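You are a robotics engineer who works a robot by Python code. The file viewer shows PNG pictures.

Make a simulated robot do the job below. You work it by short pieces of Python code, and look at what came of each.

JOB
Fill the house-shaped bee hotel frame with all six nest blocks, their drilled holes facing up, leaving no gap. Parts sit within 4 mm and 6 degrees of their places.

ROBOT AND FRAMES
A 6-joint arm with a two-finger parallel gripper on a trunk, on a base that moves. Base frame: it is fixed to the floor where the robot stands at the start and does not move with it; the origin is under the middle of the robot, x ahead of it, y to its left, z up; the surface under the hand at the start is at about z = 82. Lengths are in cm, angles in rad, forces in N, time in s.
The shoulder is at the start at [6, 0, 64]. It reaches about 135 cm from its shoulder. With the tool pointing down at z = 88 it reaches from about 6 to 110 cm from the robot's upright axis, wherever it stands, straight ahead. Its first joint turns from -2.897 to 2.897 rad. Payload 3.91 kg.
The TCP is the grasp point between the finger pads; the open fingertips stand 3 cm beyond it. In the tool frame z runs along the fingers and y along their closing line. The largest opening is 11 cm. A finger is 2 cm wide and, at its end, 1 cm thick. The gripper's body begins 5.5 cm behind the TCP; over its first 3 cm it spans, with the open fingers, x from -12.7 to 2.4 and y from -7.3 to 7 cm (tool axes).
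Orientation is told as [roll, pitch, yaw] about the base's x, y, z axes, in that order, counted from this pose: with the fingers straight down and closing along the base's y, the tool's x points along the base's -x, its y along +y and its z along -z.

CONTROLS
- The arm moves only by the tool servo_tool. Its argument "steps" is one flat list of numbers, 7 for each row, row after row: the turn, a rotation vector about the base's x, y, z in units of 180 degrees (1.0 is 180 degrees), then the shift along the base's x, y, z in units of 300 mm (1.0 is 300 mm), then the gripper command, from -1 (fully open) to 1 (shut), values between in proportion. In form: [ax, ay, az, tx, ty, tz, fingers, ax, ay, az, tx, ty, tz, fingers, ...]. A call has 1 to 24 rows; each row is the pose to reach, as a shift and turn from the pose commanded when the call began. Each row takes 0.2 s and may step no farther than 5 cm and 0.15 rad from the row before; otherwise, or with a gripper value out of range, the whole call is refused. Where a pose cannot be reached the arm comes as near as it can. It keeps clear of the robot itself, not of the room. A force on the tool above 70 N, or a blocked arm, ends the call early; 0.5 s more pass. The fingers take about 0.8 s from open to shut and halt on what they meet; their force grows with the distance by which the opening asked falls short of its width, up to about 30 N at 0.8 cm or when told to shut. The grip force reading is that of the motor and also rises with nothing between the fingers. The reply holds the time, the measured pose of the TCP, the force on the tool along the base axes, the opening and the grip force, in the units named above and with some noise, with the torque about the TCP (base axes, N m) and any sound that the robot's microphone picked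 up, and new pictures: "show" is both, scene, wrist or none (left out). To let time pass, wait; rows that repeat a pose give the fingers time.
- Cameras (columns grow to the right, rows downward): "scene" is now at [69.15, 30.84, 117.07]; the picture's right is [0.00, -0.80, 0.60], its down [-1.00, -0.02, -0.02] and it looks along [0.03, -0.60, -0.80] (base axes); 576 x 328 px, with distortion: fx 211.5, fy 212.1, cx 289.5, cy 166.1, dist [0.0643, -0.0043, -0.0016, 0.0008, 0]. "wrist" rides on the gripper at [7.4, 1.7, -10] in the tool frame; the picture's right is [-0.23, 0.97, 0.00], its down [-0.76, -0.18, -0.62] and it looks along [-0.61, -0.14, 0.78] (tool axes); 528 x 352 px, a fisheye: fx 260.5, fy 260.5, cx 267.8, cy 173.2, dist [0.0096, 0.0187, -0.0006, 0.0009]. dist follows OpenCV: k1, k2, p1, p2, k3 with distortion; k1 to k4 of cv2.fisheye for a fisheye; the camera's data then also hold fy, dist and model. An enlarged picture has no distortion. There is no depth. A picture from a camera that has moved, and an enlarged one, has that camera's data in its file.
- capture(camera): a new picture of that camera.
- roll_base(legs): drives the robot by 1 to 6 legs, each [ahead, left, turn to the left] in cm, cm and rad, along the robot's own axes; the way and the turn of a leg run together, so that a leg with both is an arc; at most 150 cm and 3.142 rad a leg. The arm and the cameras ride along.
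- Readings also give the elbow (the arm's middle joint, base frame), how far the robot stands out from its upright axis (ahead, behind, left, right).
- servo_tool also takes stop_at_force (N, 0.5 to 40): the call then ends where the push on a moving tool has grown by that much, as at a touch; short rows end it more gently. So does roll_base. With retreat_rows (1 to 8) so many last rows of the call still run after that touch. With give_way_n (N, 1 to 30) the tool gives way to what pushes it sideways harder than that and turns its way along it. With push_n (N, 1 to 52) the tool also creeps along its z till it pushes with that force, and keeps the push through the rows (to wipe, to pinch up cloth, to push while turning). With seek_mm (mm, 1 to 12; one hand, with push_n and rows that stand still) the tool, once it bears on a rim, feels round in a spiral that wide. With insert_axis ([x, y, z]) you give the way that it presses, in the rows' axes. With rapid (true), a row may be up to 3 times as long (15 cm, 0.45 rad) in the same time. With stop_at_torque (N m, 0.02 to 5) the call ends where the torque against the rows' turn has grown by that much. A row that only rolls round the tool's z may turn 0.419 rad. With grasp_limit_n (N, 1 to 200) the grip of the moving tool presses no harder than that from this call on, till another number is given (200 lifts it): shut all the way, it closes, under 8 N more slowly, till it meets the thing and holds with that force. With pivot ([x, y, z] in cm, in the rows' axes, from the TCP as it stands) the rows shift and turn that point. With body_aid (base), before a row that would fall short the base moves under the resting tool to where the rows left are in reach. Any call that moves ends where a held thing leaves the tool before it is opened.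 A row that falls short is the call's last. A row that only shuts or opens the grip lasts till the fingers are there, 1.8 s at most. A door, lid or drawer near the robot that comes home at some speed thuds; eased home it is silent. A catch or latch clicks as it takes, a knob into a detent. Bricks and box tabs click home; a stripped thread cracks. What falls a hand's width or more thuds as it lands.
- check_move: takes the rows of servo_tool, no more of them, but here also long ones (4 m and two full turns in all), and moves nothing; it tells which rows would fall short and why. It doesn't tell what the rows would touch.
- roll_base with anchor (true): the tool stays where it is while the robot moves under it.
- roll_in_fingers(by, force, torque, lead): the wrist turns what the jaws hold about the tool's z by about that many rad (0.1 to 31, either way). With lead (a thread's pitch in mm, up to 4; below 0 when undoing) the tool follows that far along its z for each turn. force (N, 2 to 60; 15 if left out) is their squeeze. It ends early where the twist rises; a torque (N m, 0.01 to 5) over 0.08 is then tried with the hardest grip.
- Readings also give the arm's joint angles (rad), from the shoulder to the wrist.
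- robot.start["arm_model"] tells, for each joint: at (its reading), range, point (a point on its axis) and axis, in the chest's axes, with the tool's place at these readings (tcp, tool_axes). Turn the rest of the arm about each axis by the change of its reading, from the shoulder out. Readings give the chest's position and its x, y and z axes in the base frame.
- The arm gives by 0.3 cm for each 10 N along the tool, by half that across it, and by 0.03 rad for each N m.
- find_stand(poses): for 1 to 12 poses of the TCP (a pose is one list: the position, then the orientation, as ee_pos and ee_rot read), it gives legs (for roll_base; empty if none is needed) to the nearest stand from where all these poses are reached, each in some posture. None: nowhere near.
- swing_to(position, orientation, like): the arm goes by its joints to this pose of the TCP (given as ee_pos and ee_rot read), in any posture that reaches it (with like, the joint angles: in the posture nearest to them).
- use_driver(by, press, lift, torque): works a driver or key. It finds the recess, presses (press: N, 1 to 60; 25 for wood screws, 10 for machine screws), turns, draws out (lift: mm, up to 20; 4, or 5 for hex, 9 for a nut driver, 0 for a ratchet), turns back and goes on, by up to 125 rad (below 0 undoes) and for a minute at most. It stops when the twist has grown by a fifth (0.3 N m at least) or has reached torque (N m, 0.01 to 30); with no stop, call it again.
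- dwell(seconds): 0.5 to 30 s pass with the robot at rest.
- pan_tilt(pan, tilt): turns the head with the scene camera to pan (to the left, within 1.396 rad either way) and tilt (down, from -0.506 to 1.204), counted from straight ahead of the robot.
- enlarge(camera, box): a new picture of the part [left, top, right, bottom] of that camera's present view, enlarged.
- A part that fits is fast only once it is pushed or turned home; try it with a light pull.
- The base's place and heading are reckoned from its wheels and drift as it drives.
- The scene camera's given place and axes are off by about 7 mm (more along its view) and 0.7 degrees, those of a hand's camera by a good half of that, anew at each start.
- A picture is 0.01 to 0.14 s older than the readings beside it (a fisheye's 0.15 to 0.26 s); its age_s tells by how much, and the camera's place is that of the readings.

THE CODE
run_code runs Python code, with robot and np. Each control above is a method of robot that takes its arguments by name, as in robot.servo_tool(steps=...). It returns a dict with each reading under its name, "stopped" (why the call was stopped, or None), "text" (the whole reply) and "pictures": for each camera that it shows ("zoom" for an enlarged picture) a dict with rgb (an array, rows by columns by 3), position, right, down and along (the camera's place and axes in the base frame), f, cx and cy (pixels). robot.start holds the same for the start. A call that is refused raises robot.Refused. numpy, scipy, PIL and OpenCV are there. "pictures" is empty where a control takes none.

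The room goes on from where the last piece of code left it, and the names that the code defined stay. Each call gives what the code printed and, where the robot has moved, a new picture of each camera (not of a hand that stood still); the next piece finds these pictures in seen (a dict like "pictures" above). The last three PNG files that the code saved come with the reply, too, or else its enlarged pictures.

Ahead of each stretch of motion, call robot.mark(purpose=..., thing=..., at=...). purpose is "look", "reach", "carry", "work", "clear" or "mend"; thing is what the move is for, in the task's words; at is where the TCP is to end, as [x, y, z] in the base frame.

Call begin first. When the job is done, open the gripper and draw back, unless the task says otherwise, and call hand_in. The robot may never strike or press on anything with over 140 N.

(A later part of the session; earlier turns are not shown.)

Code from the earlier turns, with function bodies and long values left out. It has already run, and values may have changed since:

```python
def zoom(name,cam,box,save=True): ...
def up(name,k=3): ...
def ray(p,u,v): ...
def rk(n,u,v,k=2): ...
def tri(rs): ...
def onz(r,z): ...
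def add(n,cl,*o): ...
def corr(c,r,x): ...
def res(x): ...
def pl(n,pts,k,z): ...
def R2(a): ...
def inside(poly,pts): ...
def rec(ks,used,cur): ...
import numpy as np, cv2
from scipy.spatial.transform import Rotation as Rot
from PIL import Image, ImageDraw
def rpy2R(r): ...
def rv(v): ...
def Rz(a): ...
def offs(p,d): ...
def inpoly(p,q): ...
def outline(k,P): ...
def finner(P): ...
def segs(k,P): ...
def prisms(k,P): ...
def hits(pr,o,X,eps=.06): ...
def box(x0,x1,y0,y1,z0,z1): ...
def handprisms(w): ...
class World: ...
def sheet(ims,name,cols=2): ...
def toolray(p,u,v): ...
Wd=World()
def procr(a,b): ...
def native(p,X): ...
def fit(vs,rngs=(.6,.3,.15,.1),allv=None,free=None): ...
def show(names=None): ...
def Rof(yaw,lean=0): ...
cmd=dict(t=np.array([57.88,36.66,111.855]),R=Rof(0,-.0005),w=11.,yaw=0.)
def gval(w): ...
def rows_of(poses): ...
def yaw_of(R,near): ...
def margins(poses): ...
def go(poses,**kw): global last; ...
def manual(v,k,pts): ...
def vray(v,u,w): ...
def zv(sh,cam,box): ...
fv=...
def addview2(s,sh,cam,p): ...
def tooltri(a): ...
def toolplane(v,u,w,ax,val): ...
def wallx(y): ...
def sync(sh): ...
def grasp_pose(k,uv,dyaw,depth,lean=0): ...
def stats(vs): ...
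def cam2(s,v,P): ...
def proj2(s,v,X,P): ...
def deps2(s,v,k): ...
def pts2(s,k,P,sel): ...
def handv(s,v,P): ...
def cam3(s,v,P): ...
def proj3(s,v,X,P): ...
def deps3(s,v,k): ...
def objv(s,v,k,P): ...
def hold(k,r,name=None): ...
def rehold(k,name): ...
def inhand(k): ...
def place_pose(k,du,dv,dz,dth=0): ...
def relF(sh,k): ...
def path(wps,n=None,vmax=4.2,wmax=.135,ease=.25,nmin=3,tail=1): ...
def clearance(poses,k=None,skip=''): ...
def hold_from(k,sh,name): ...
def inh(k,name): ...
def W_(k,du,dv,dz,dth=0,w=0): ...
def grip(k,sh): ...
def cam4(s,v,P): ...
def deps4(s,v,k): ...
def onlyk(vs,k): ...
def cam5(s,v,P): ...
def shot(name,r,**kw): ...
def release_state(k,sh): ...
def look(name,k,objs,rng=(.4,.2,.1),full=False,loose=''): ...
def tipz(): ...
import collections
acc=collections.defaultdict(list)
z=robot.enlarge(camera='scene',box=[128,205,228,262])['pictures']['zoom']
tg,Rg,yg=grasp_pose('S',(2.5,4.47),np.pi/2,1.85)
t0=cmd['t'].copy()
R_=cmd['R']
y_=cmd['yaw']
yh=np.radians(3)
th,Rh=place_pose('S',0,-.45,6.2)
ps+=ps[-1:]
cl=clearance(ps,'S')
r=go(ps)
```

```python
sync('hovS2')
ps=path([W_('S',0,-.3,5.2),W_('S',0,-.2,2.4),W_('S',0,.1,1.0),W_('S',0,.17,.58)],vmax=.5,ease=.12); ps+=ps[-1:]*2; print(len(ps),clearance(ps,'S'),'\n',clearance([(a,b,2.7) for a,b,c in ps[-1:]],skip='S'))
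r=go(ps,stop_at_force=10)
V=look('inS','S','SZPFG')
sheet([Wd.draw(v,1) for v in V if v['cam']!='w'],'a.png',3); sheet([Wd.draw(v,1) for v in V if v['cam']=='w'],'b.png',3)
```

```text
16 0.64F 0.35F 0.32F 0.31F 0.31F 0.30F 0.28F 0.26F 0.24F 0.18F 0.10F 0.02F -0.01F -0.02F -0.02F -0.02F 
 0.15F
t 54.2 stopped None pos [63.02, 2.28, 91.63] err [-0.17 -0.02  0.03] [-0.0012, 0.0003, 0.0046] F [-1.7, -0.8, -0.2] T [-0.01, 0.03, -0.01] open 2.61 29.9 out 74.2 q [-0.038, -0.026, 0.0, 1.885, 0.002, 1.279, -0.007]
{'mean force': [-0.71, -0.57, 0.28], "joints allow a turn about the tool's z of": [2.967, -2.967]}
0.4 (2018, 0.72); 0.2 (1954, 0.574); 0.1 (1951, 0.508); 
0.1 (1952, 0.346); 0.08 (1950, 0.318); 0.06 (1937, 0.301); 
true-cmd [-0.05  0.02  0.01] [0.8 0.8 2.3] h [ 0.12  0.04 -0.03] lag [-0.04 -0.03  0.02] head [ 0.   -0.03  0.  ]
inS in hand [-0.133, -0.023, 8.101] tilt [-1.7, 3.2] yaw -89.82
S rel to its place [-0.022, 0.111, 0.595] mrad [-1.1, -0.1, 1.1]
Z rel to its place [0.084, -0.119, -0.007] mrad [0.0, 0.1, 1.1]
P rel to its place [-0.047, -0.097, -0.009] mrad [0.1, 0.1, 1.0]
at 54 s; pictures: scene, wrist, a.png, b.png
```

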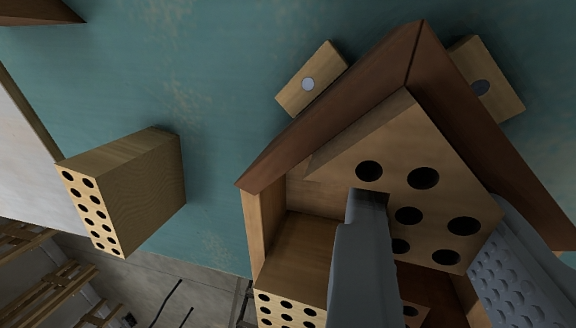

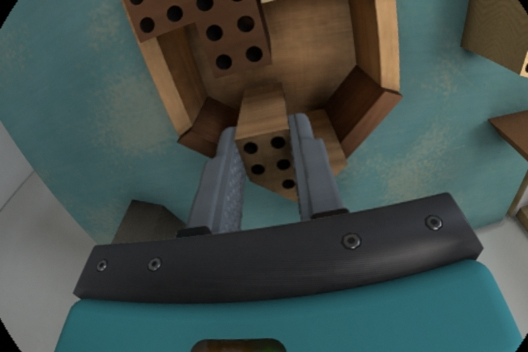

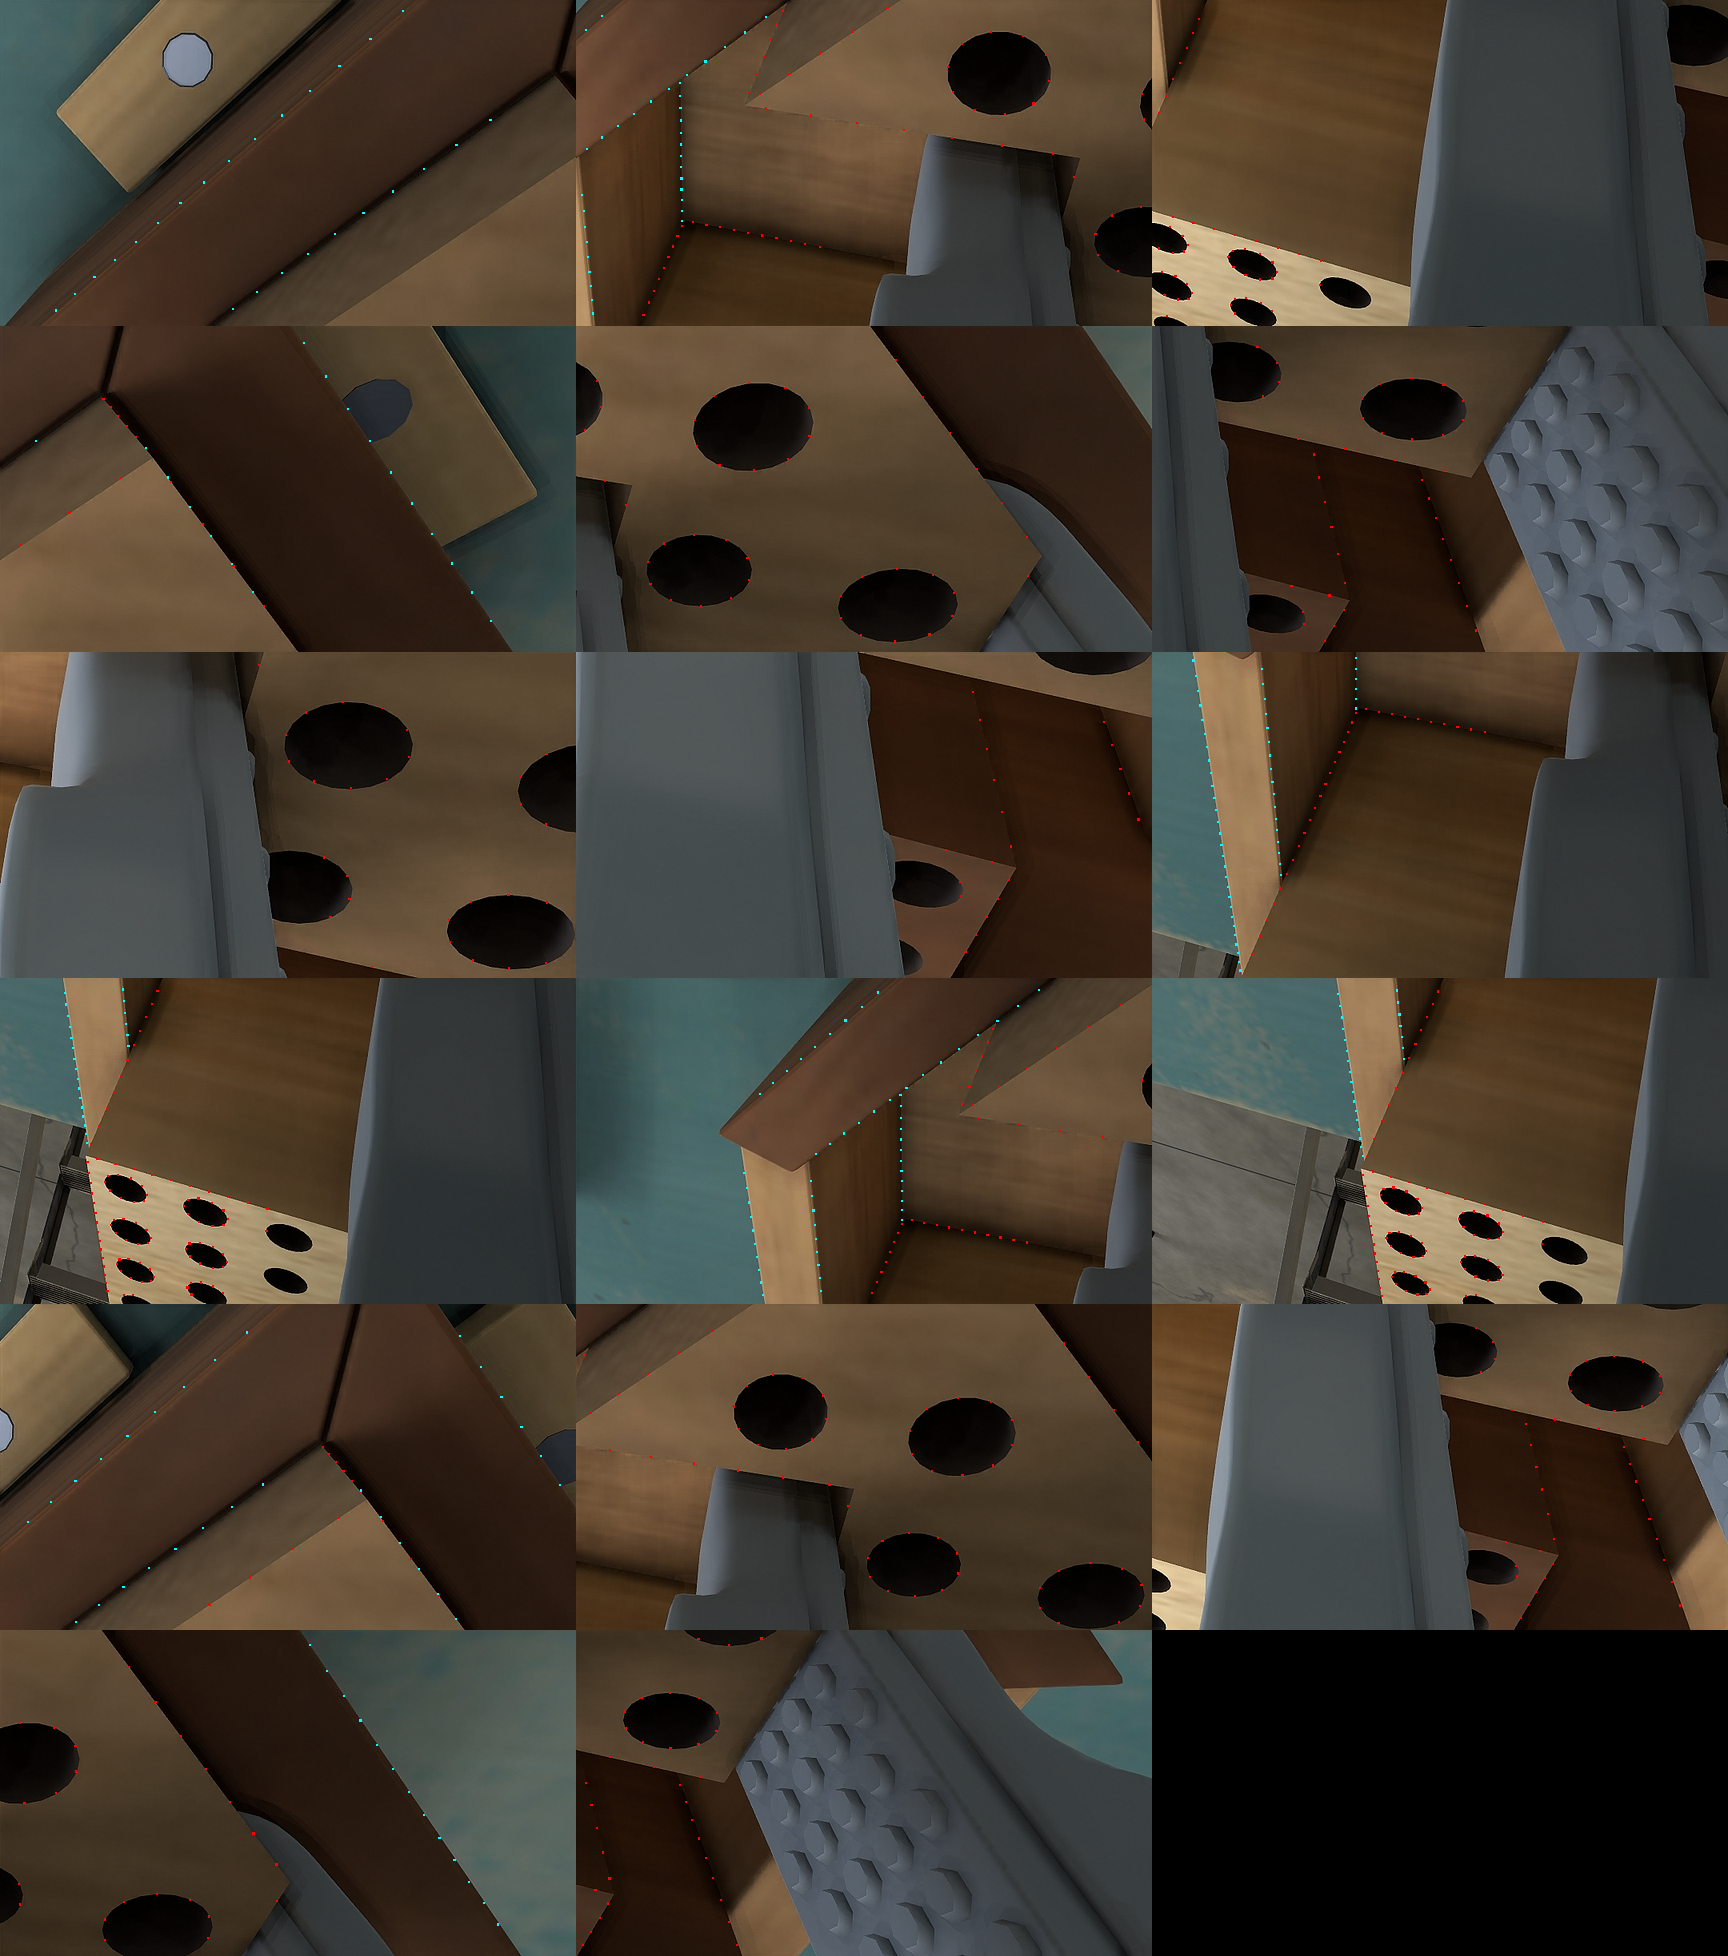

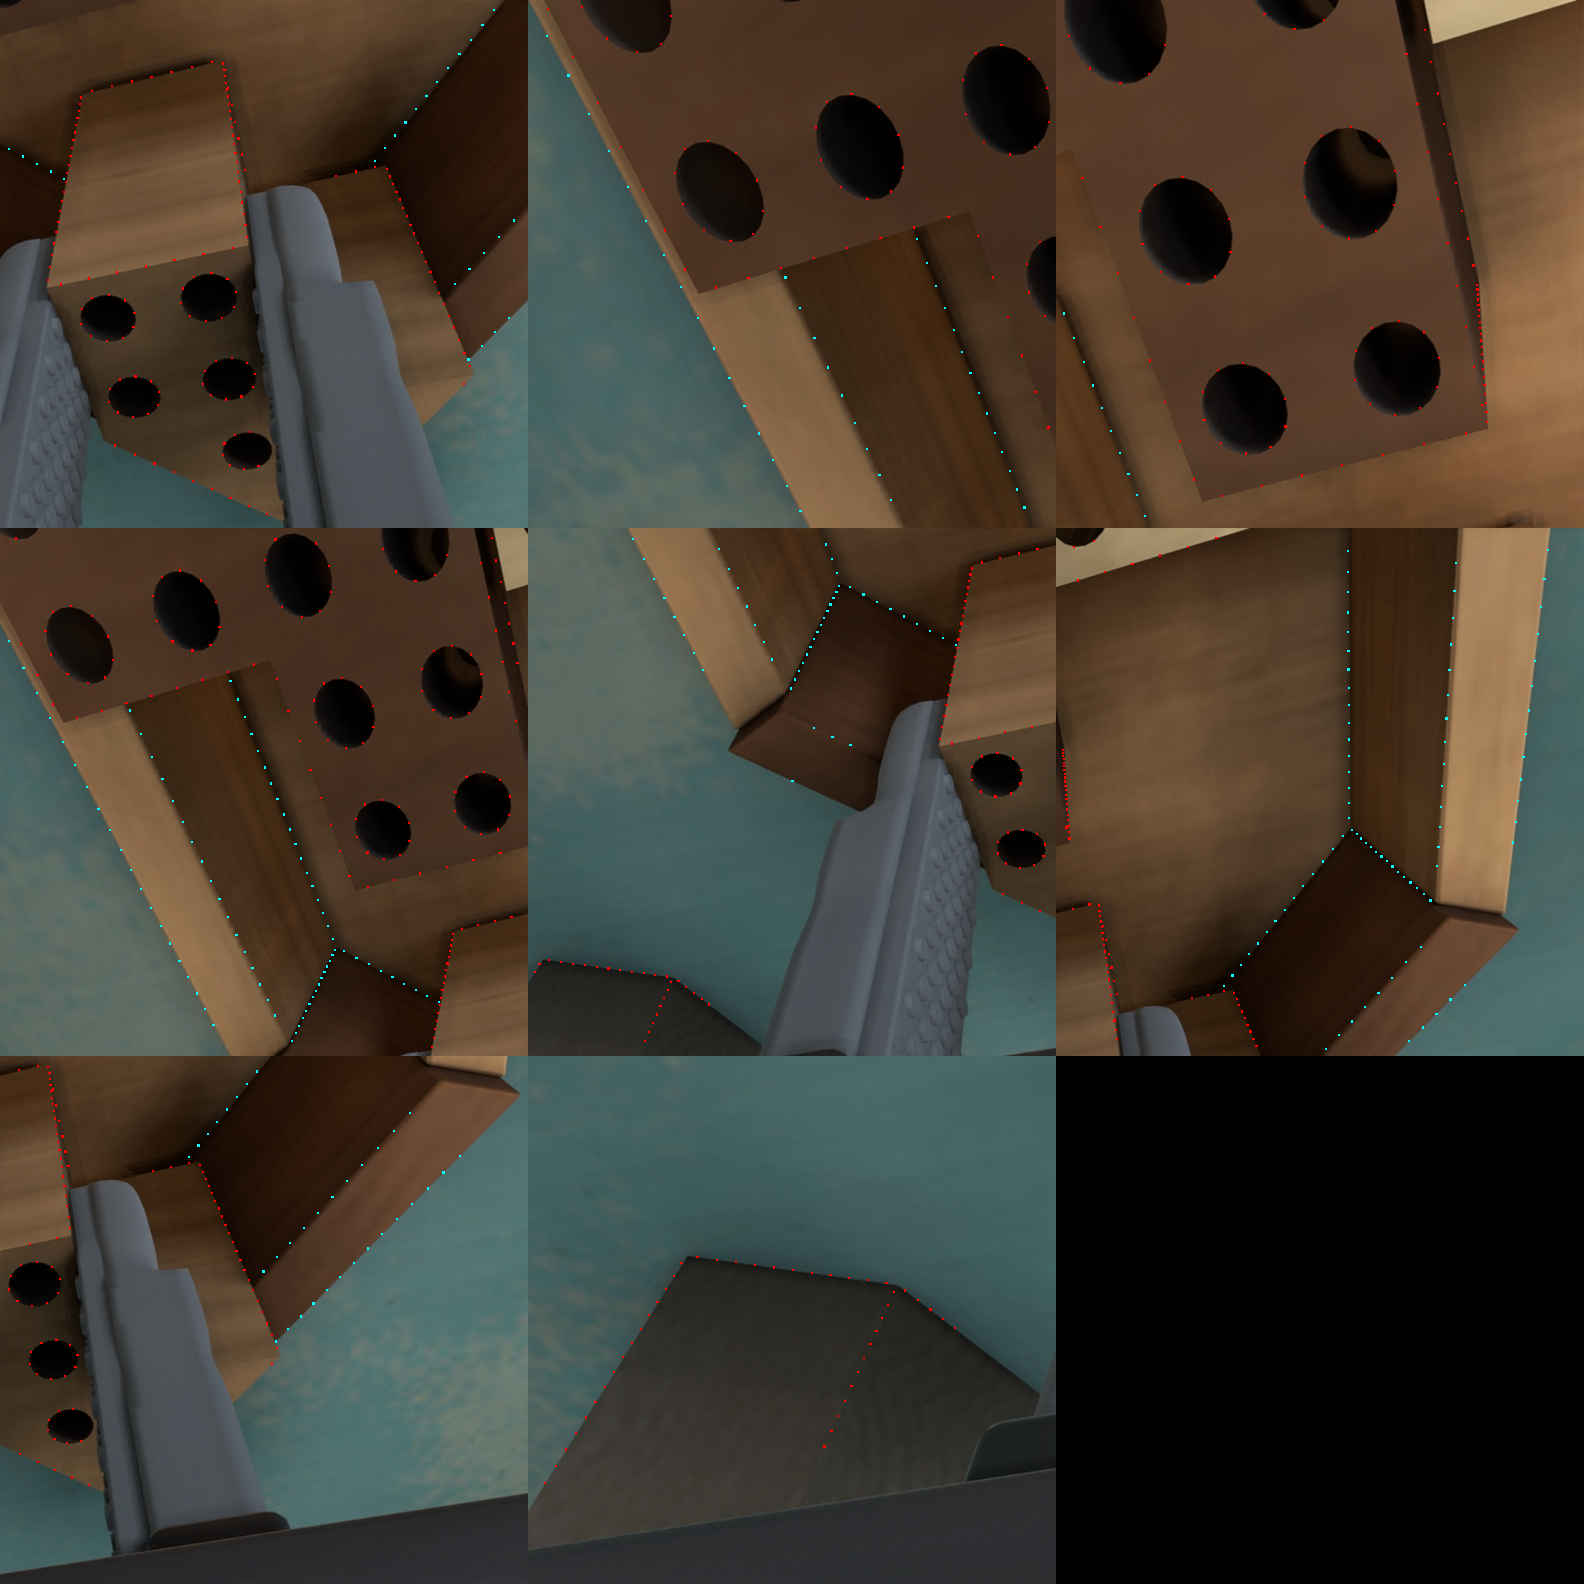

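```python
release_state('S','inS')
tg,Rg,yg=grasp_pose('G',(3,3.45),-1.5*np.pi,1.9); print(tg,np.degrees(yg))
t0=cmd['t'].copy(); R_=cmd['R']; y_=cmd['yaw']
robot.mark(purpose='clear',thing='small gable nest block',at=list(t0+[0,0,3]))
r=go([(t0,R_,3.7)])
V=look('relS',None,'SZPF',rng=(.15,),loose='S')
hv=tg+[0,0,3.8]
ps=path([(t0+[0,0,2.6],Rof(y_-.04),y_,3.8),(np.r_[(t0[:2]+hv[:2])/2,95.3],Rof((y_+yg)/2),(y_+yg)/2,6),(hv,Rg,yg,7.4)],ease=.1,wmax=.142)
cl=clearance(ps); print(len(ps),cl,margins(ps),robot.check_move(steps=rows_of(ps))['text'])
```

```text
[ 75.75 -13.59  90.08] -157.90980887196912
t 54.8 stopped None pos [63.02, 2.29, 91.62] err [-0.17 -0.01  0.02] [-0.0012, 0.0003, 0.0046] F [-0.6, -0.4, 0.5] T [0.04, 0.01, 0.0] open 3.71 0.1 out 74.2 q [-0.038, -0.026, 0.0, 1.885, 0.002, 1.281, -0.007]
{'mean force': [-0.08, -0.47, 0.13], "joints allow a turn about the tool's z of": [2.967, -2.967]}
0.15 (1982, 0.831); 
0.1 (2012, 0.505); 0.08 (2020, 0.464); 0.06 (2006, 0.411); 
true-cmd [-0.08 -0.04 -0.01] [0.4 0.7 2.7] h [ 0.09 -0.03 -0.03] lag [-0.01  0.05  0.01] head [-0.01 -0.01  0.  ]
S rel to its place [-0.003, 0.088, 0.0] mrad [-0.1, 0.3, 0.8]
Z rel to its place [0.084, -0.119, -0.007] mrad [0.0, 0.1, 1.1]
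P rel to its place [-0.047, -0.097, -0.009] mrad [0.1, 0.1, 1.0]
23 0.46S 1.43S 1.75S 1.96S 2.11S 2.22S 2.96S 4.04F 4.36F 4.74F 5.15F 5.47G 4.33G 3.48G 3.12G 3.00G 2.84G 2.67G 2.46G 2.23G 2.06G 2.10G 2.12G 3.35 every row is in reach
at 55 s; pictures: scene, wrist, a.png
```

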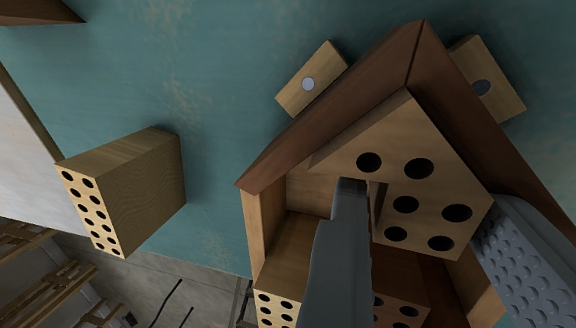

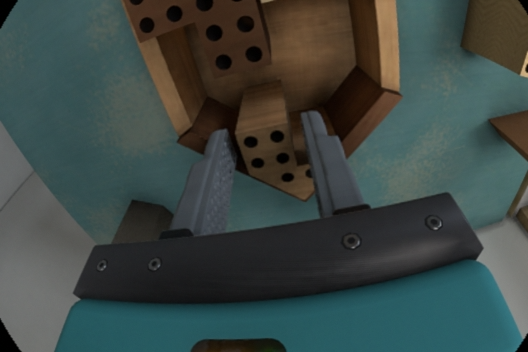

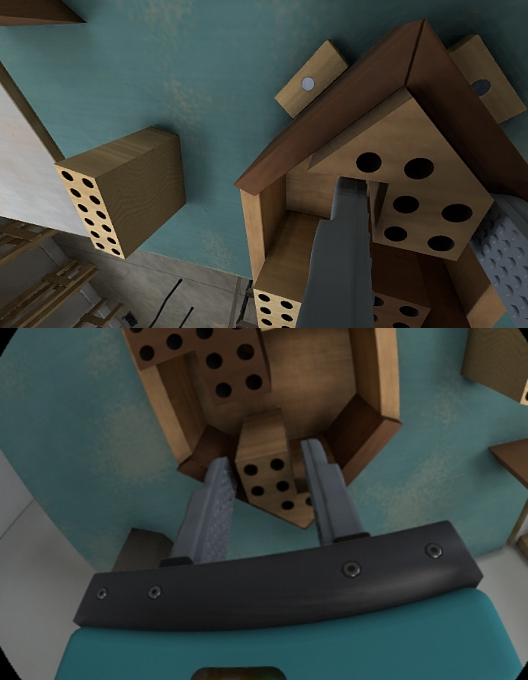

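```python
robot.mark(purpose='reach',thing='grey nest block',at=list(tg))
r=go(ps+ps[-1:]); V=look('hovG',None,'GFSZP',loose='SZP'); stats(V)
sync('hovG'); tg,Rg,yg=grasp_pose('G',(3,3.45),-1.5*np.pi,1.9)
ps=path([(tg+[0,0,2.3],Rg,yg,7.4),(tg,Rg,yg,7.4)],vmax=1.2,ease=.25); ps+=ps[-1:]
print(tg,len(ps),clearance(ps),margins(ps))
```

```text
t 59.7 stopped None pos [75.54, -13.78, 93.97] err [-0.21 -0.19  0.09] [0.0039, 0.0037, 0.004] F [0.1, -0.6, -0.1] T [-0.02, -0.03, 0.01] open 7.31 0.2 out 85.6 q [0.197, 0.197, 0.0, 1.576, 0.003, 1.368, 2.555]
{"joints allow a turn about the tool's z of": [0.349, -5.411]}
0.4 (1670, 0.518); 0.2 (1664, 0.352); 0.1 (1660, 0.321); 
0.1 (1659, 0.281); 0.08 (1664, 0.281); 0.06 (1663, 0.28); 
true-cmd [-0.13 -0.18 -0.01] [4.1 3.1 6.5] h [ 0.08  0.   -0.1 ] lag [-0.06  0.02 -0.  ] head [0.01 0.01 0.01]
S rel to its place [0.004, 0.13, -0.001] mrad [0.0, 0.1, 1.0]
Z rel to its place [0.051, -0.094, 0.0] mrad [0.0, 0.0, 2.1]
P rel to its place [-0.074, -0.073, -0.0] mrad [-0.0, -0.0, 0.6]
hovG s1 963 {'G': (70, 0.12)}
hovG s1 952 {'G': (121, 0.51)}
hovG s1 974 {'G': (50, 0.35)}
hovG s1 973 {'G': (56, 0.07)}
hovG s1 972 {'G': (73, 0.7)}
hovG s1 986 {'G': (57, 0.47)}
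hovG w 990 {'G': (245, 0.26)}
hovG w 1072 {'G': (196, 0.2)}
hovG w 638 {'S': (125, 0.29), 'P': (10, 0.21), 'Z': (11, 0.1), 'F': (108, 0.29)}
hovG w 900 {'S': (125, 0.31), 'P': (10, 0.25), 'Z': (11, 0.22), 'F': (105, 0.43)}
hovG w 1261 {'S': (33, 0.13), 'Z': (11, 0.17), 'F': (29, 0.79)}
hovG w 905 {'S': (120, 0.32), 'P': (9, 0.1), 'Z': (11, 0.12), 'F': (77, 0.51)}
[ 75.75 -13.59  90.08] 6 1.71G 1.01G 0.94G 0.94G 0.94G 0.94G 3.35
at 60 s; pictures: scene, wrist, a.png
```

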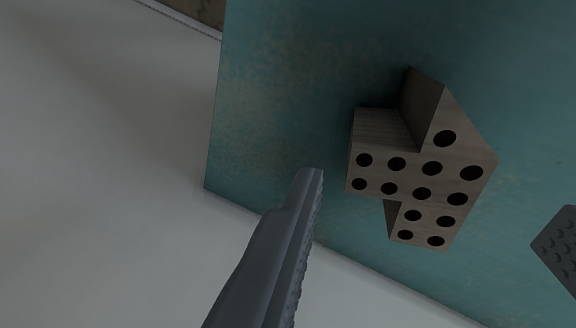

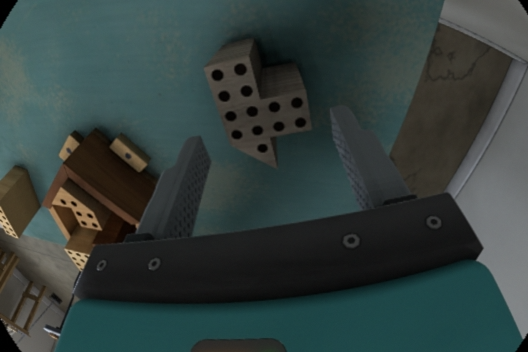

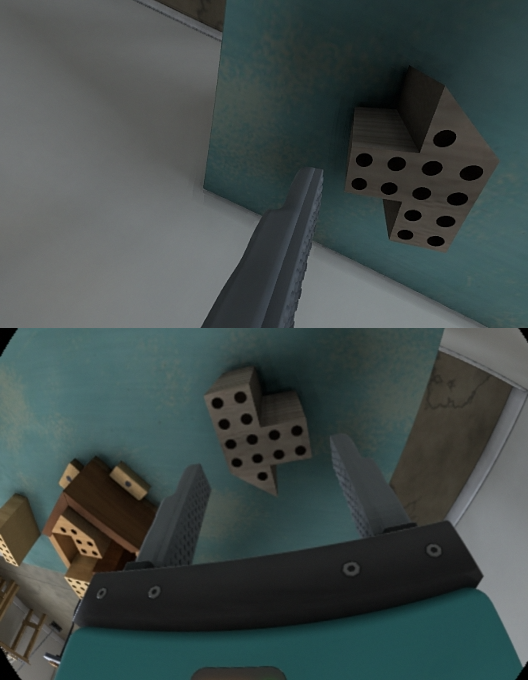

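```python
print(Wd.solve([v for v in Wd.views if 'G' in v.get('m',{}) and v['shot'] in('hovG','start','hovS')],free=lambda n:n in('t_G','r_G','h_hovG','l_hovG','e_hovG'))); show(['t_G','r_G']); stats(V[:8])
sync('hovG'); tg,Rg,yg=grasp_pose('G',(3,3.45),-1.5*np.pi,1.9)
ps=path([(tg+[0,0,2.3],Rg,yg,7.31),(tg,Rg,yg,7.31)],vmax=1.2,ease=.25); ps=[(a,b,7.4) for a,b,c in ps+ps[-1:]]
r=go(ps); V=look('atG',None,'G',rng=(.25,.1)); stats(V)
```

```text
(1754, 0.158)
t_G [ 75.616 -13.647   1.955] sd [0.002 0.002 0.001]
r_G [0.375] sd [0.002]
hovG s1 963 {'G': (70, 0.12)}
hovG s1 952 {'G': (121, 0.18)}
hovG s1 974 {'G': (50, 0.1)}
hovG s1 973 {'G': (56, 0.07)}
hovG s1 972 {'G': (73, 0.19)}
hovG s1 986 {'G': (57, 0.13)}
hovG w 990 {'G': (245, 0.16)}
hovG w 1072 {'G': (196, 0.13)}
t 61.2 stopped None pos [75.61, -13.66, 89.98] err [-0.14 -0.07 -0.1 ] [-0.0061, 0.0018, -0.004] F [-0.3, 0.4, 0.8] T [-0.01, 0.03, -0.02] open 7.31 0.1 out 85.6 q [0.192, 0.206, 0.0, 1.635, -0.007, 1.297, 2.571]
{"joints allow a turn about the tool's z of": [0.349, -5.585]}
0.25 (719, 0.22); 0.1 (717, 0.174); 
0.1 (717, 0.174); 0.08 (717, 0.172); 0.06 (717, 0.159); 
true-cmd [-0.11 -0.07 -0.04] [-6.2  0.8 -5. ] h [ 0.03 -0.01  0.05] lag [-0.02  0.04  0.01] head [ 0.    0.   -0.01]
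atG s1 805 {'G': (56, 0.18)}
atG s1 810 {'G': (84, 0.14)}
atG s1 818 {'G': (73, 0.13)}
atG s1 824 {'G': (23, 0.11)}
atG s1 834 {'G': (44, 0.34)}
atG s1 822 {'G': (72, 0.23)}
atG w 1332 {'G': (115, 0.13)}
atG w 1545 {'G': (72, 0.25)}
atG w 1369 {'G': (70, 0.2)}
atG w 1572 {'G': (108, 0.14)}
at 61 s; pictures: scene, wrist, a.png
```

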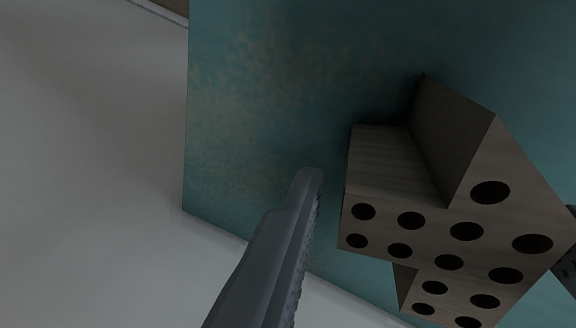

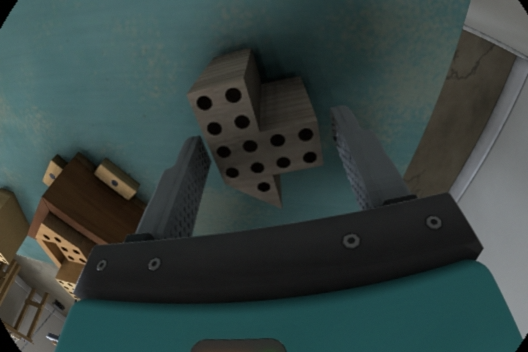

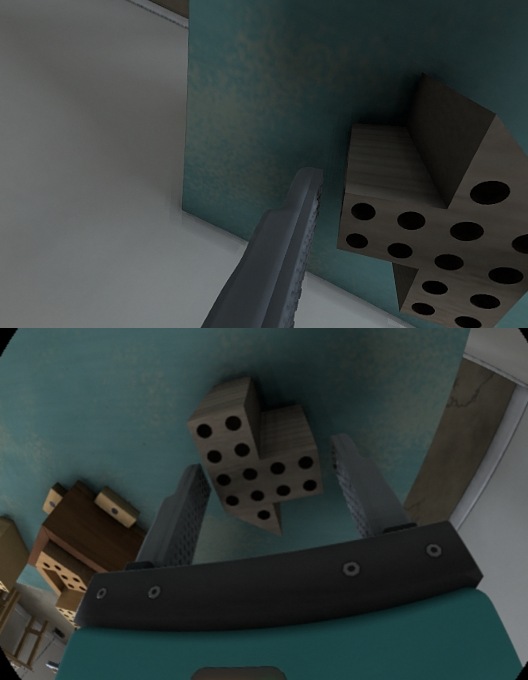

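```python
r=grip('G','atG')
t0=cmd['t'].copy(); R_=cmd['R']; y_=cmd['yaw']; yh=np.radians(3)
th,Rh=place_pose('G',.22,-.02,7.6)
ps=path([(t0+[-.2,0,2.5],Rof(y_+.06),y_,0),(np.r_[t0[0]-3.5,t0[1]+2,th[2]-.3],Rof(y_+.85),y_,0),(th+[4,-4.5,.9],Rof(yh-.75),yh,0),(th,Rh,yh,0)],vmax=3.4,wmax=.143,ease=.1)
cl=clearance(ps,'G'); print(th,len(ps),cl,margins(ps))
c=robot.check_move(steps=rows_of(ps))['text']; print(c)
print([round(float(np.linalg.norm(Rot.from_matrix(b[1]@a[1].T).as_rotvec())),3) for a,b in zip([(0,R_)]+ps,ps)])
```

```text
t 62.4 stopped None pos [75.77, -13.55, 89.98] err [ 0.13  0.12 -0.05] [0.0019, 0.0018, 0.001] F [-0.2, 0.1, 0.0] T [0.0, -0.04, -0.01] open 5.46 29.4 out 85.6 q [0.19, 0.206, 0.0, 1.635, -0.005, 1.297, 2.571]
{'mean force': [0.12, 0.09, -0.11], "joints allow a turn about the tool's z of": [0.349, -5.585]}
0.25 (694, 1.82); 0.1 (691, 1.523); 0.06 (690, 1.471); 
closed in hand [-0.043, -0.057, 8.001] tilt [-1.8, 4.5] yaw -90.22
[60.36  0.57 98.51] 23 9.00 9.00 9.00 9.00 9.00 9.00 9.00 8.16F 6.92F 5.68F 4.52F 3.57F 3.06F 2.91F 2.95F 2.54S 1.78S 1.34S 1.16S 0.94S 0.73S 0.64S 0.62Z 3.5
every row is in reach
[0.014, 0.064, 0.139, 0.142, 0.142, 0.142, 0.142, 0.142, 0.142, 0.142, 0.142, 0.142, 0.142, 0.142, 0.142, 0.142, 0.142, 0.142, 0.142, 0.141, 0.115, 0.057, 0.009]
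at 62 s; pictures: scene, wrist, a.png
```

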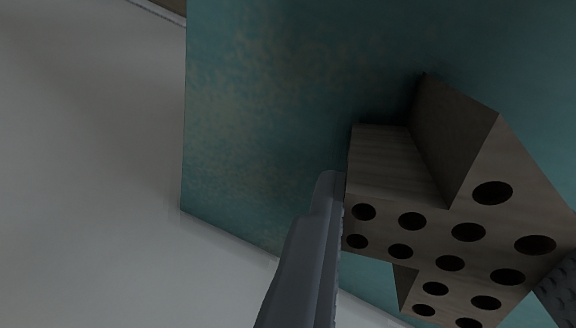

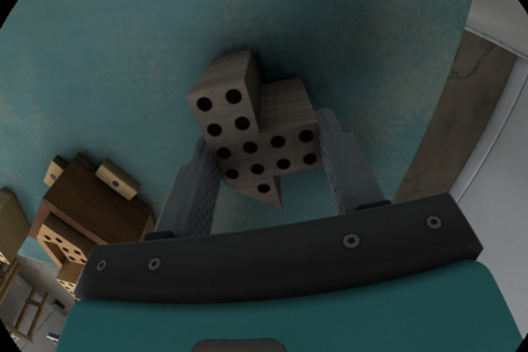

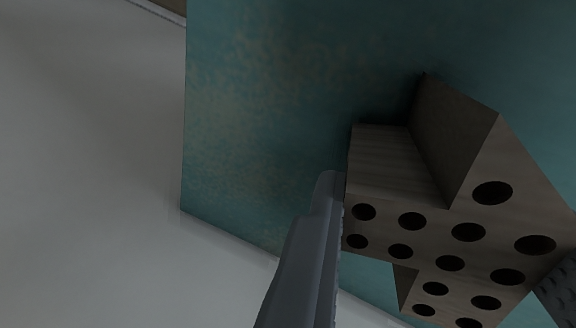

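```python
robot.mark(purpose='carry',thing='grey nest block',at=list(place_pose('G',0,0,0)[0]))
r=go(ps+ps[-1:])
if not r['stopped']:
    V=look('hovG2','G','GSZPF',loose='SZP'); stats(V)
    sheet([Wd.draw(v,1) for v in V if v['cam']=='w'],'b.png',3)
```

```text
t 67.3 stopped None pos [60.61, 0.63, 98.4] err [ 0.25  0.06 -0.11] [-0.0056, 0.0025, -0.0047] F [-0.3, 0.0, -1.4] T [0.02, -0.03, 0.02] open 5.46 30.0 out 71.7 q [-0.01, -0.086, 0.0, 1.819, 0.002, 1.405, -0.037]
{"joints allow a turn about the tool's z of": [2.967, -2.967]}
0.4 (4089, 1.541); 0.2 (3993, 0.885); 0.1 (3996, 0.625); 
0.1 (4101, 0.243); 0.08 (4093, 0.236); 0.06 (4084, 0.228); 
true-cmd [ 0.25  0.13 -0.04] [-1.5  1.8 -5.6] h [0.01 0.07 0.07] lag [-0.02  0.02  0.01] head [ 0.   -0.05  0.01]
hovG2 in hand [-0.029, -0.029, 8.003] tilt [-2.2, 5.1] yaw -89.83
G rel to its place [0.085, 0.21, 7.562] mrad [-2.3, -2.0, 1.1]
S rel to its place [-0.007, 0.105, 0.002] mrad [0.3, -0.1, 0.4]
Z rel to its place [0.061, -0.102, 0.002] mrad [-1.1, -0.2, 2.9]
P rel to its place [-0.062, -0.074, -0.005] mrad [0.3, 0.1, 3.1]
hovG2 s1 815 {'S': (88, 0.15), 'G': (57, 0.21), 'P': (14, 0.44), 'Z': (25, 0.2), 'F': (12, 0.32)}
hovG2 s1 810 {'G': (60, 0.17), 'P': (9, 0.28)}
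hovG2 s1 819 {'G': (66, 0.18)}
hovG2 s1 833 {'G': (24, 0.26)}
hovG2 s1 833 {'G': (44, 0.21)}
hovG2 s1 821 {'G': (65, 0.22)}
hovG2 s1 985 {'S': (50, 0.16), 'F': (21, 0.35)}
hovG2 s1 973 {'S': (89, 0.23), 'G': (29, 0.26), 'Z': (11, 0.21), 'F': (33, 0.47)}
hovG2 s1 890 {'G': (53, 0.24), 'P': (25, 0.21), 'Z': (35, 0.3)}
hovG2 s1 899 {'G': (56, 0.22)}
hovG2 s1 1014 {'G': (24, 0.48), 'P': (85, 0.12), 'Z': (19, 0.96), 'F': (35, 0.11)}
hovG2 s1 1016 {'G': (17, 0.24)}
hovG2 s1 823 {'S': (47, 0.14), 'F': (34, 0.23)}
hovG2 s1 775 {'S': (41, 0.16), 'G': (32, 0.37), 'P': (47, 0.3), 'Z': (35, 0.23), 'F': (73, 0.21)}
hovG2 s1 789 {'G': (29, 0.25), 'P': (38, 0.14), 'F': (13, 0.05)}
hovG2 s1 805 {'S': (67, 0.14), 'G': (15, 0.08), 'F': (20, 0.2)}
hovG2 s1 780 {'S': (60, 0.16), 'G': (70, 0.25), 'P': (14, 0.27), 'Z': (35, 0.31)}
hovG2 s1 791 {'G': (89, 0.21)}
hovG2 w 1303 {'G': (126, 0.26), 'Z': (32, 0.22), 'F': (11, 2.32)}
hovG2 w 1490 {'G': (60, 0.16)}
hovG2 w 1342 {'S': (10, 0.75), 'G': (86, 0.18), 'Z': (60, 0.38)}
hovG2 w 1519 {'G': (102, 0.11)}
hovG2 w 1271 {'S': (10, 0.64), 'G': (104, 0.13), 'Z': (11, 0.26), 'F': (17, 1.59)}
hovG2 w 1029 {'G': (88, 0.09), 'P': (56, 0.17), 'Z': (246, 0.4), 'F': (15, 0.79)}
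hovG2 w 789 {'G': (40, 0.04), 'P': (208, 0.32), 'Z': (178, 0.36), 'F': (80, 0.49)}
hovG2 w 1138 {'G': (67, 0.16), 'Z': (185, 0.42), 'F': (21, 0.57)}
hovG2 w 1277 {'G': (159, 0.12)}
hovG2 w 1045 {'G': (9, 0.07), 'P': (101, 0.3), 'Z': (21, 0.39), 'F': (77, 0.94)}
hovG2 w 1197 {'S': (10, 0.54), 'G': (57, 0.1), 'F': (32, 0.69)}
at 67 s; pictures: scene, wrist, a.png
```

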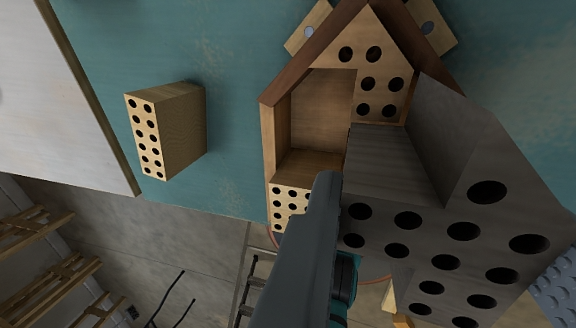

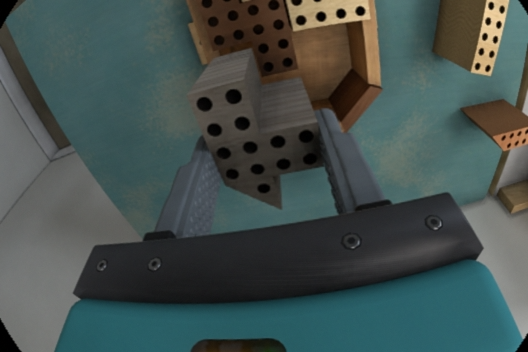

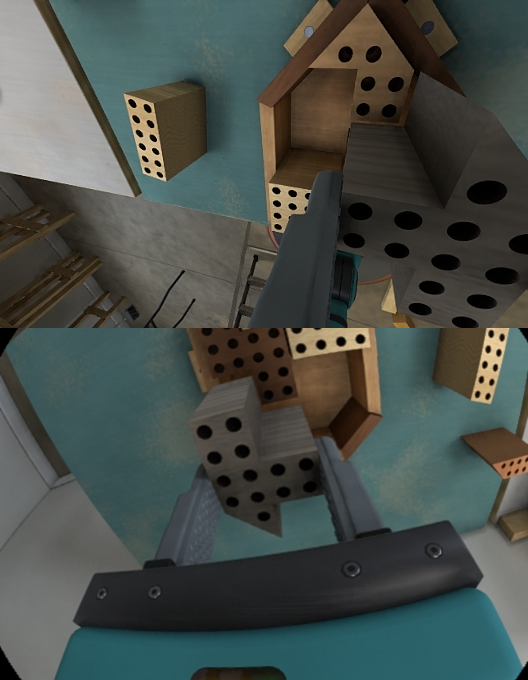

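```python
sync('hovG2')
ps=path([W_('G',.17,-.02,7.25),W_('G',.15,-.04,6.6),W_('G',.07,-.08,5.85)],vmax=.35,ease=.2); ps+=ps[-1:]*2; print(len(ps),clearance(ps,'G'))
r=go(ps,stop_at_force=6)
V=look('midG','G','GSZPF',loose='SZ',rng=(.25,.12))
```

```text
9 0.48S 0.27Z 0.14Z 0.13Z 0.11Z 0.10Z 0.09Z 0.09Z 0.09Z
t 69.3 stopped None pos [60.26, 0.67, 96.74] err [-0.05 -0.01 -0.02] [-0.0042, 0.002, 0.0021] F [0.3, -0.4, -1.1] T [0.03, -0.02, -0.03] open 5.46 29.8 out 71.4 q [-0.012, -0.087, 0.0, 1.852, 0.002, 1.375, -0.033]
{'mean force': [-0.18, 0.02, -0.72], "joints allow a turn about the tool's z of": [2.967, -2.967]}
0.25 (3916, 1.289); 0.12 (3860, 0.535); 
0.1 (3859, 0.207); 0.08 (3795, 0.2); 0.06 (3779, 0.198); 
true-cmd [0.03 0.08 0.03] [-2.6  2.2  0.5] h [0.07 0.09 0.05] lag [-0.    0.01 -0.  ] head [ 0.01 -0.05  0.  ]
midG in hand [-0.033, -0.03, 8.004] tilt [-2.0, 5.4] yaw -89.87
G rel to its place [0.011, -0.066, 5.879] mrad [-2.2, -2.9, -0.3]
S rel to its place [-0.009, 0.101, 0.001] mrad [-0.0, -0.1, 1.1]
Z rel to its place [0.065, -0.088, 0.0] mrad [0.1, 0.1, 2.3]
P rel to its place [-0.062, -0.074, -0.005] mrad [0.3, 0.1, 3.1]
at 69 s; pictures: scene, wrist, a.png
```

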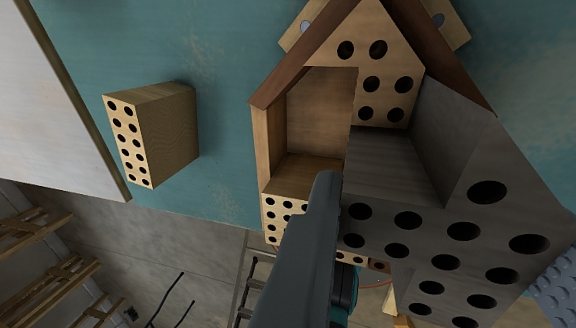

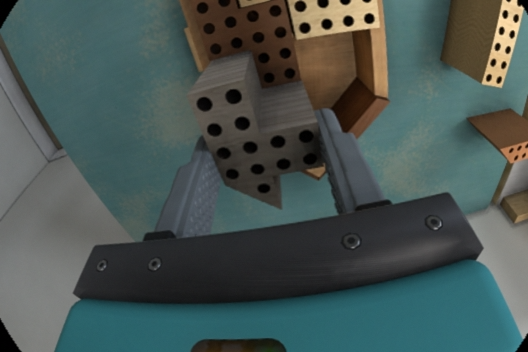

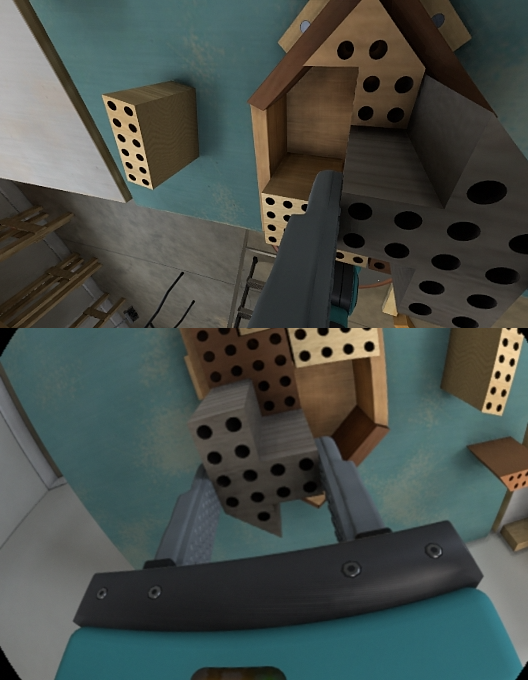

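```python
sync('midG')
ps=path([W_('G',.02,-.075,4.4),W_('G',.04,-.08,2.2),W_('G',.13,-.09,.7),W_('G',.14,-.09,.06)],vmax=.5,ease=.12); ps+=ps[-1:]*2; print(len(ps),clearance(ps,'G'),'\n',clearance([(a,b,5.5) for a,b,c in ps[-1:]],skip='G'))
r=go(ps,stop_at_force=8)
V=look('inG','G','GSZPF',loose='SZ',rng=(.25,.12))
```

```text
16 0.03Z 0.03Z 0.03Z 0.04Z 0.04Z 0.05Z 0.05Z 0.05Z 0.05F 0.02F -0.02F -0.03F -0.04F -0.04F -0.04F -0.04F 
 0.10F
t 72.7 stopped None pos [60.34, 0.51, 90.79] err [ 0.04 -0.1  -0.18] [0.0054, 0.0043, 0.0014] F [1.0, -0.5, -0.8] T [0.0, -0.04, -0.02] open 5.46 29.8 out 71.4 q [-0.007, -0.072, 0.0, 1.944, 0.01, 1.269, -0.042]
{'mean force': [-0.02, 0.21, -0.8], "joints allow a turn about the tool's z of": [2.967, -2.967]}
0.25 (3671, 2.838); 0.12 (3761, 0.738); 
0.1 (3753, 0.25); 0.08 (3759, 0.229); 0.06 (3761, 0.228); 
true-cmd [-0.03  0.03 -0.02] [5.1 4.  0.6] h [-0.07  0.13  0.15] lag [-0.02  0.    0.01] head [ 0.03 -0.02 -0.02]
inG in hand [-0.021, -0.037, 7.984] tilt [-1.5, 7.3] yaw -89.89
G rel to its place [0.07, -0.158, 0.055] mrad [-3.2, 3.4, 0.4]
S rel to its place [-0.015, 0.099, 0.001] mrad [0.0, -0.1, 1.4]
Z rel to its place [0.05, -0.091, 0.001] mrad [0.1, -0.1, 1.8]
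P rel to its place [-0.062, -0.074, -0.005] mrad [0.3, 0.1, 3.1]
at 73 s; pictures: scene, wrist, a.png
```

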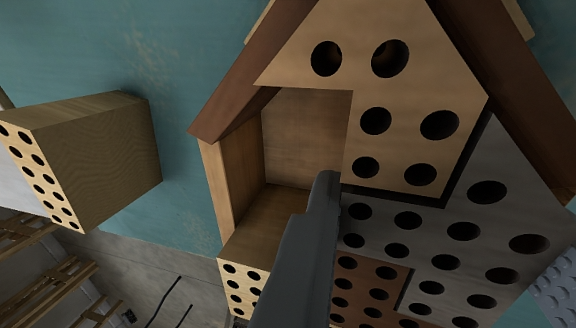

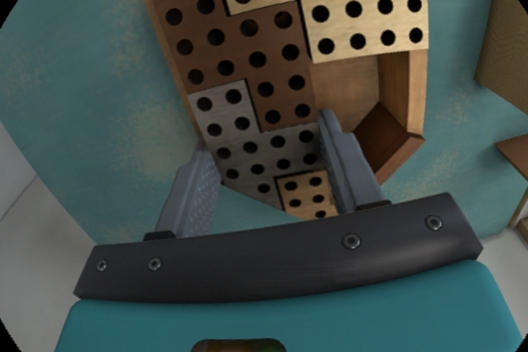

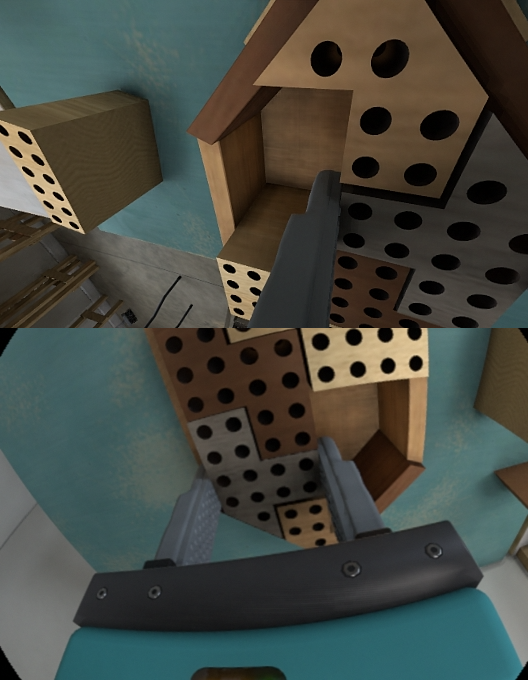

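```python
release_state('G','inG')
tg,Rg,yg=grasp_pose('O',(.5,3.27),np.pi/2,1.9); print(tg,np.degrees(yg))
t0=cmd['t'].copy(); R_=cmd['R']; y_=cmd['yaw']
robot.mark(purpose='clear',thing='grey nest block',at=list(t0+[0,0,3]))
r=go([(t0,R_,6.5)])
V=look('relG',None,'GSZPF',rng=(.15,),loose='GSZ')
hv=tg+[0,0,3.8]
ps=path([(t0+[0,.1,3.2],Rof(y_-.03),y_,6.5),(np.r_[(t0[:2]+hv[:2])/2,95.6],Rof((y_+yg)/2),(y_+yg)/2,5.6),(hv,Rg,yg,4.6)],ease=.2); ps+=ps[-1:]
cl=clearance(ps); print(len(ps),cl,margins(ps),robot.check_move(steps=rows_of(ps))['text'])
assert min(float(a[:4]) for a in cl.split())>.3
robot.mark(purpose='reach',thing='orange nest block',at=list(tg))
r=go(ps); V=look('hovO',None,'OI')
print(Wd.solve([v for v in Wd.views if v['shot'] in('hovO','start','hovZ')],free=lambda n:n in('t_O','r_O','h_hovO','l_hovO','e_hovO'))); show(['t_O','r_O']); stats(V)
```

```text
[69.05 29.37 90.08] -84.20198428595313
t 73.3 stopped None pos [60.31, 0.51, 90.79] err [ 0.01 -0.1  -0.18] [0.0038, -0.0048, 0.0014] F [-0.2, -0.2, 0.2] T [-0.01, 0.01, 0.05] open 6.55 0.1 out 71.3 q [-0.007, -0.075, 0.0, 1.946, 0.01, 1.26, -0.044]
{'mean force': [0.12, -0.03, 0.14], "joints allow a turn about the tool's z of": [2.967, -2.967]}
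0.15 (3089, 4.362); 
0.1 (2871, 2.272); 0.08 (3074, 1.138); 0.06 (3211, 0.452); 
true-cmd [ 0.03 -0.15 -0.18] [ 6.7 -2.4  2. ] h [ 0.02 -0.05  0.  ] lag [-0.13  0.23  0.19] head [-0.01 -0.02  0.01]
G rel to its place [0.046, -0.174, 0.006] mrad [-0.2, 0.1, 0.7]
S rel to its place [-0.013, 0.089, -0.001] mrad [-0.0, -0.0, 1.9]
Z rel to its place [0.046, -0.098, 0.01] mrad [0.3, 0.2, 2.5]
P rel to its place [-0.062, -0.074, -0.005] mrad [0.3, 0.1, 3.1]
17 0.39G 0.77G 1.82G 2.23G 2.46G 3.21S 4.07S 4.49F 4.85I 3.68O 3.12O 2.72O 2.34O 2.16O 2.12O 2.12O 2.12O 13.21 every row is in reach
t 77.6 stopped None pos [69.07, 29.37, 93.72] err [ 0.02 -0.   -0.16] [-0.0046, -0.0045, 0.0056] F [-0.2, 1.0, -0.3] T [-0.01, 0.03, 0.03] open 4.65 0.0 out 75.5 q [-0.438, 0.169, 0.0, 1.614, -0.007, 1.353, 1.904]
{"joints allow a turn about the tool's z of": [1.047, -4.887]}
0.4 (647, 0.755); 0.2 (643, 0.326); 0.1 (640, 0.168); 
0.1 (640, 0.173); 0.08 (638, 0.17); 0.06 (636, 0.169); 
true-cmd [-0.03  0.02 -0.17] [-4.2 -4.3  4.8] h [-0.05  0.02 -0.01] lag [-0.04  0.14 -0.05] head [-0.01 -0.   -0.  ]
(5709, 0.159)
t_O [69.043 29.426 -3.04 ] sd [0.003 0.003 0.001]
r_O [0.376] sd [0.002]
hovO s1 817 {'O': (71, 0.15)}
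hovO s1 820 {'O': (107, 0.11)}
hovO s1 817 {'O': (82, 0.07)}
hovO w 1502 {'O': (130, 0.18)}
hovO w 1695 {'O': (106, 0.28)}
hovO w 942 {'I': (140, 0.14)}
at 78 s; pictures: scene, wrist, a.png
```

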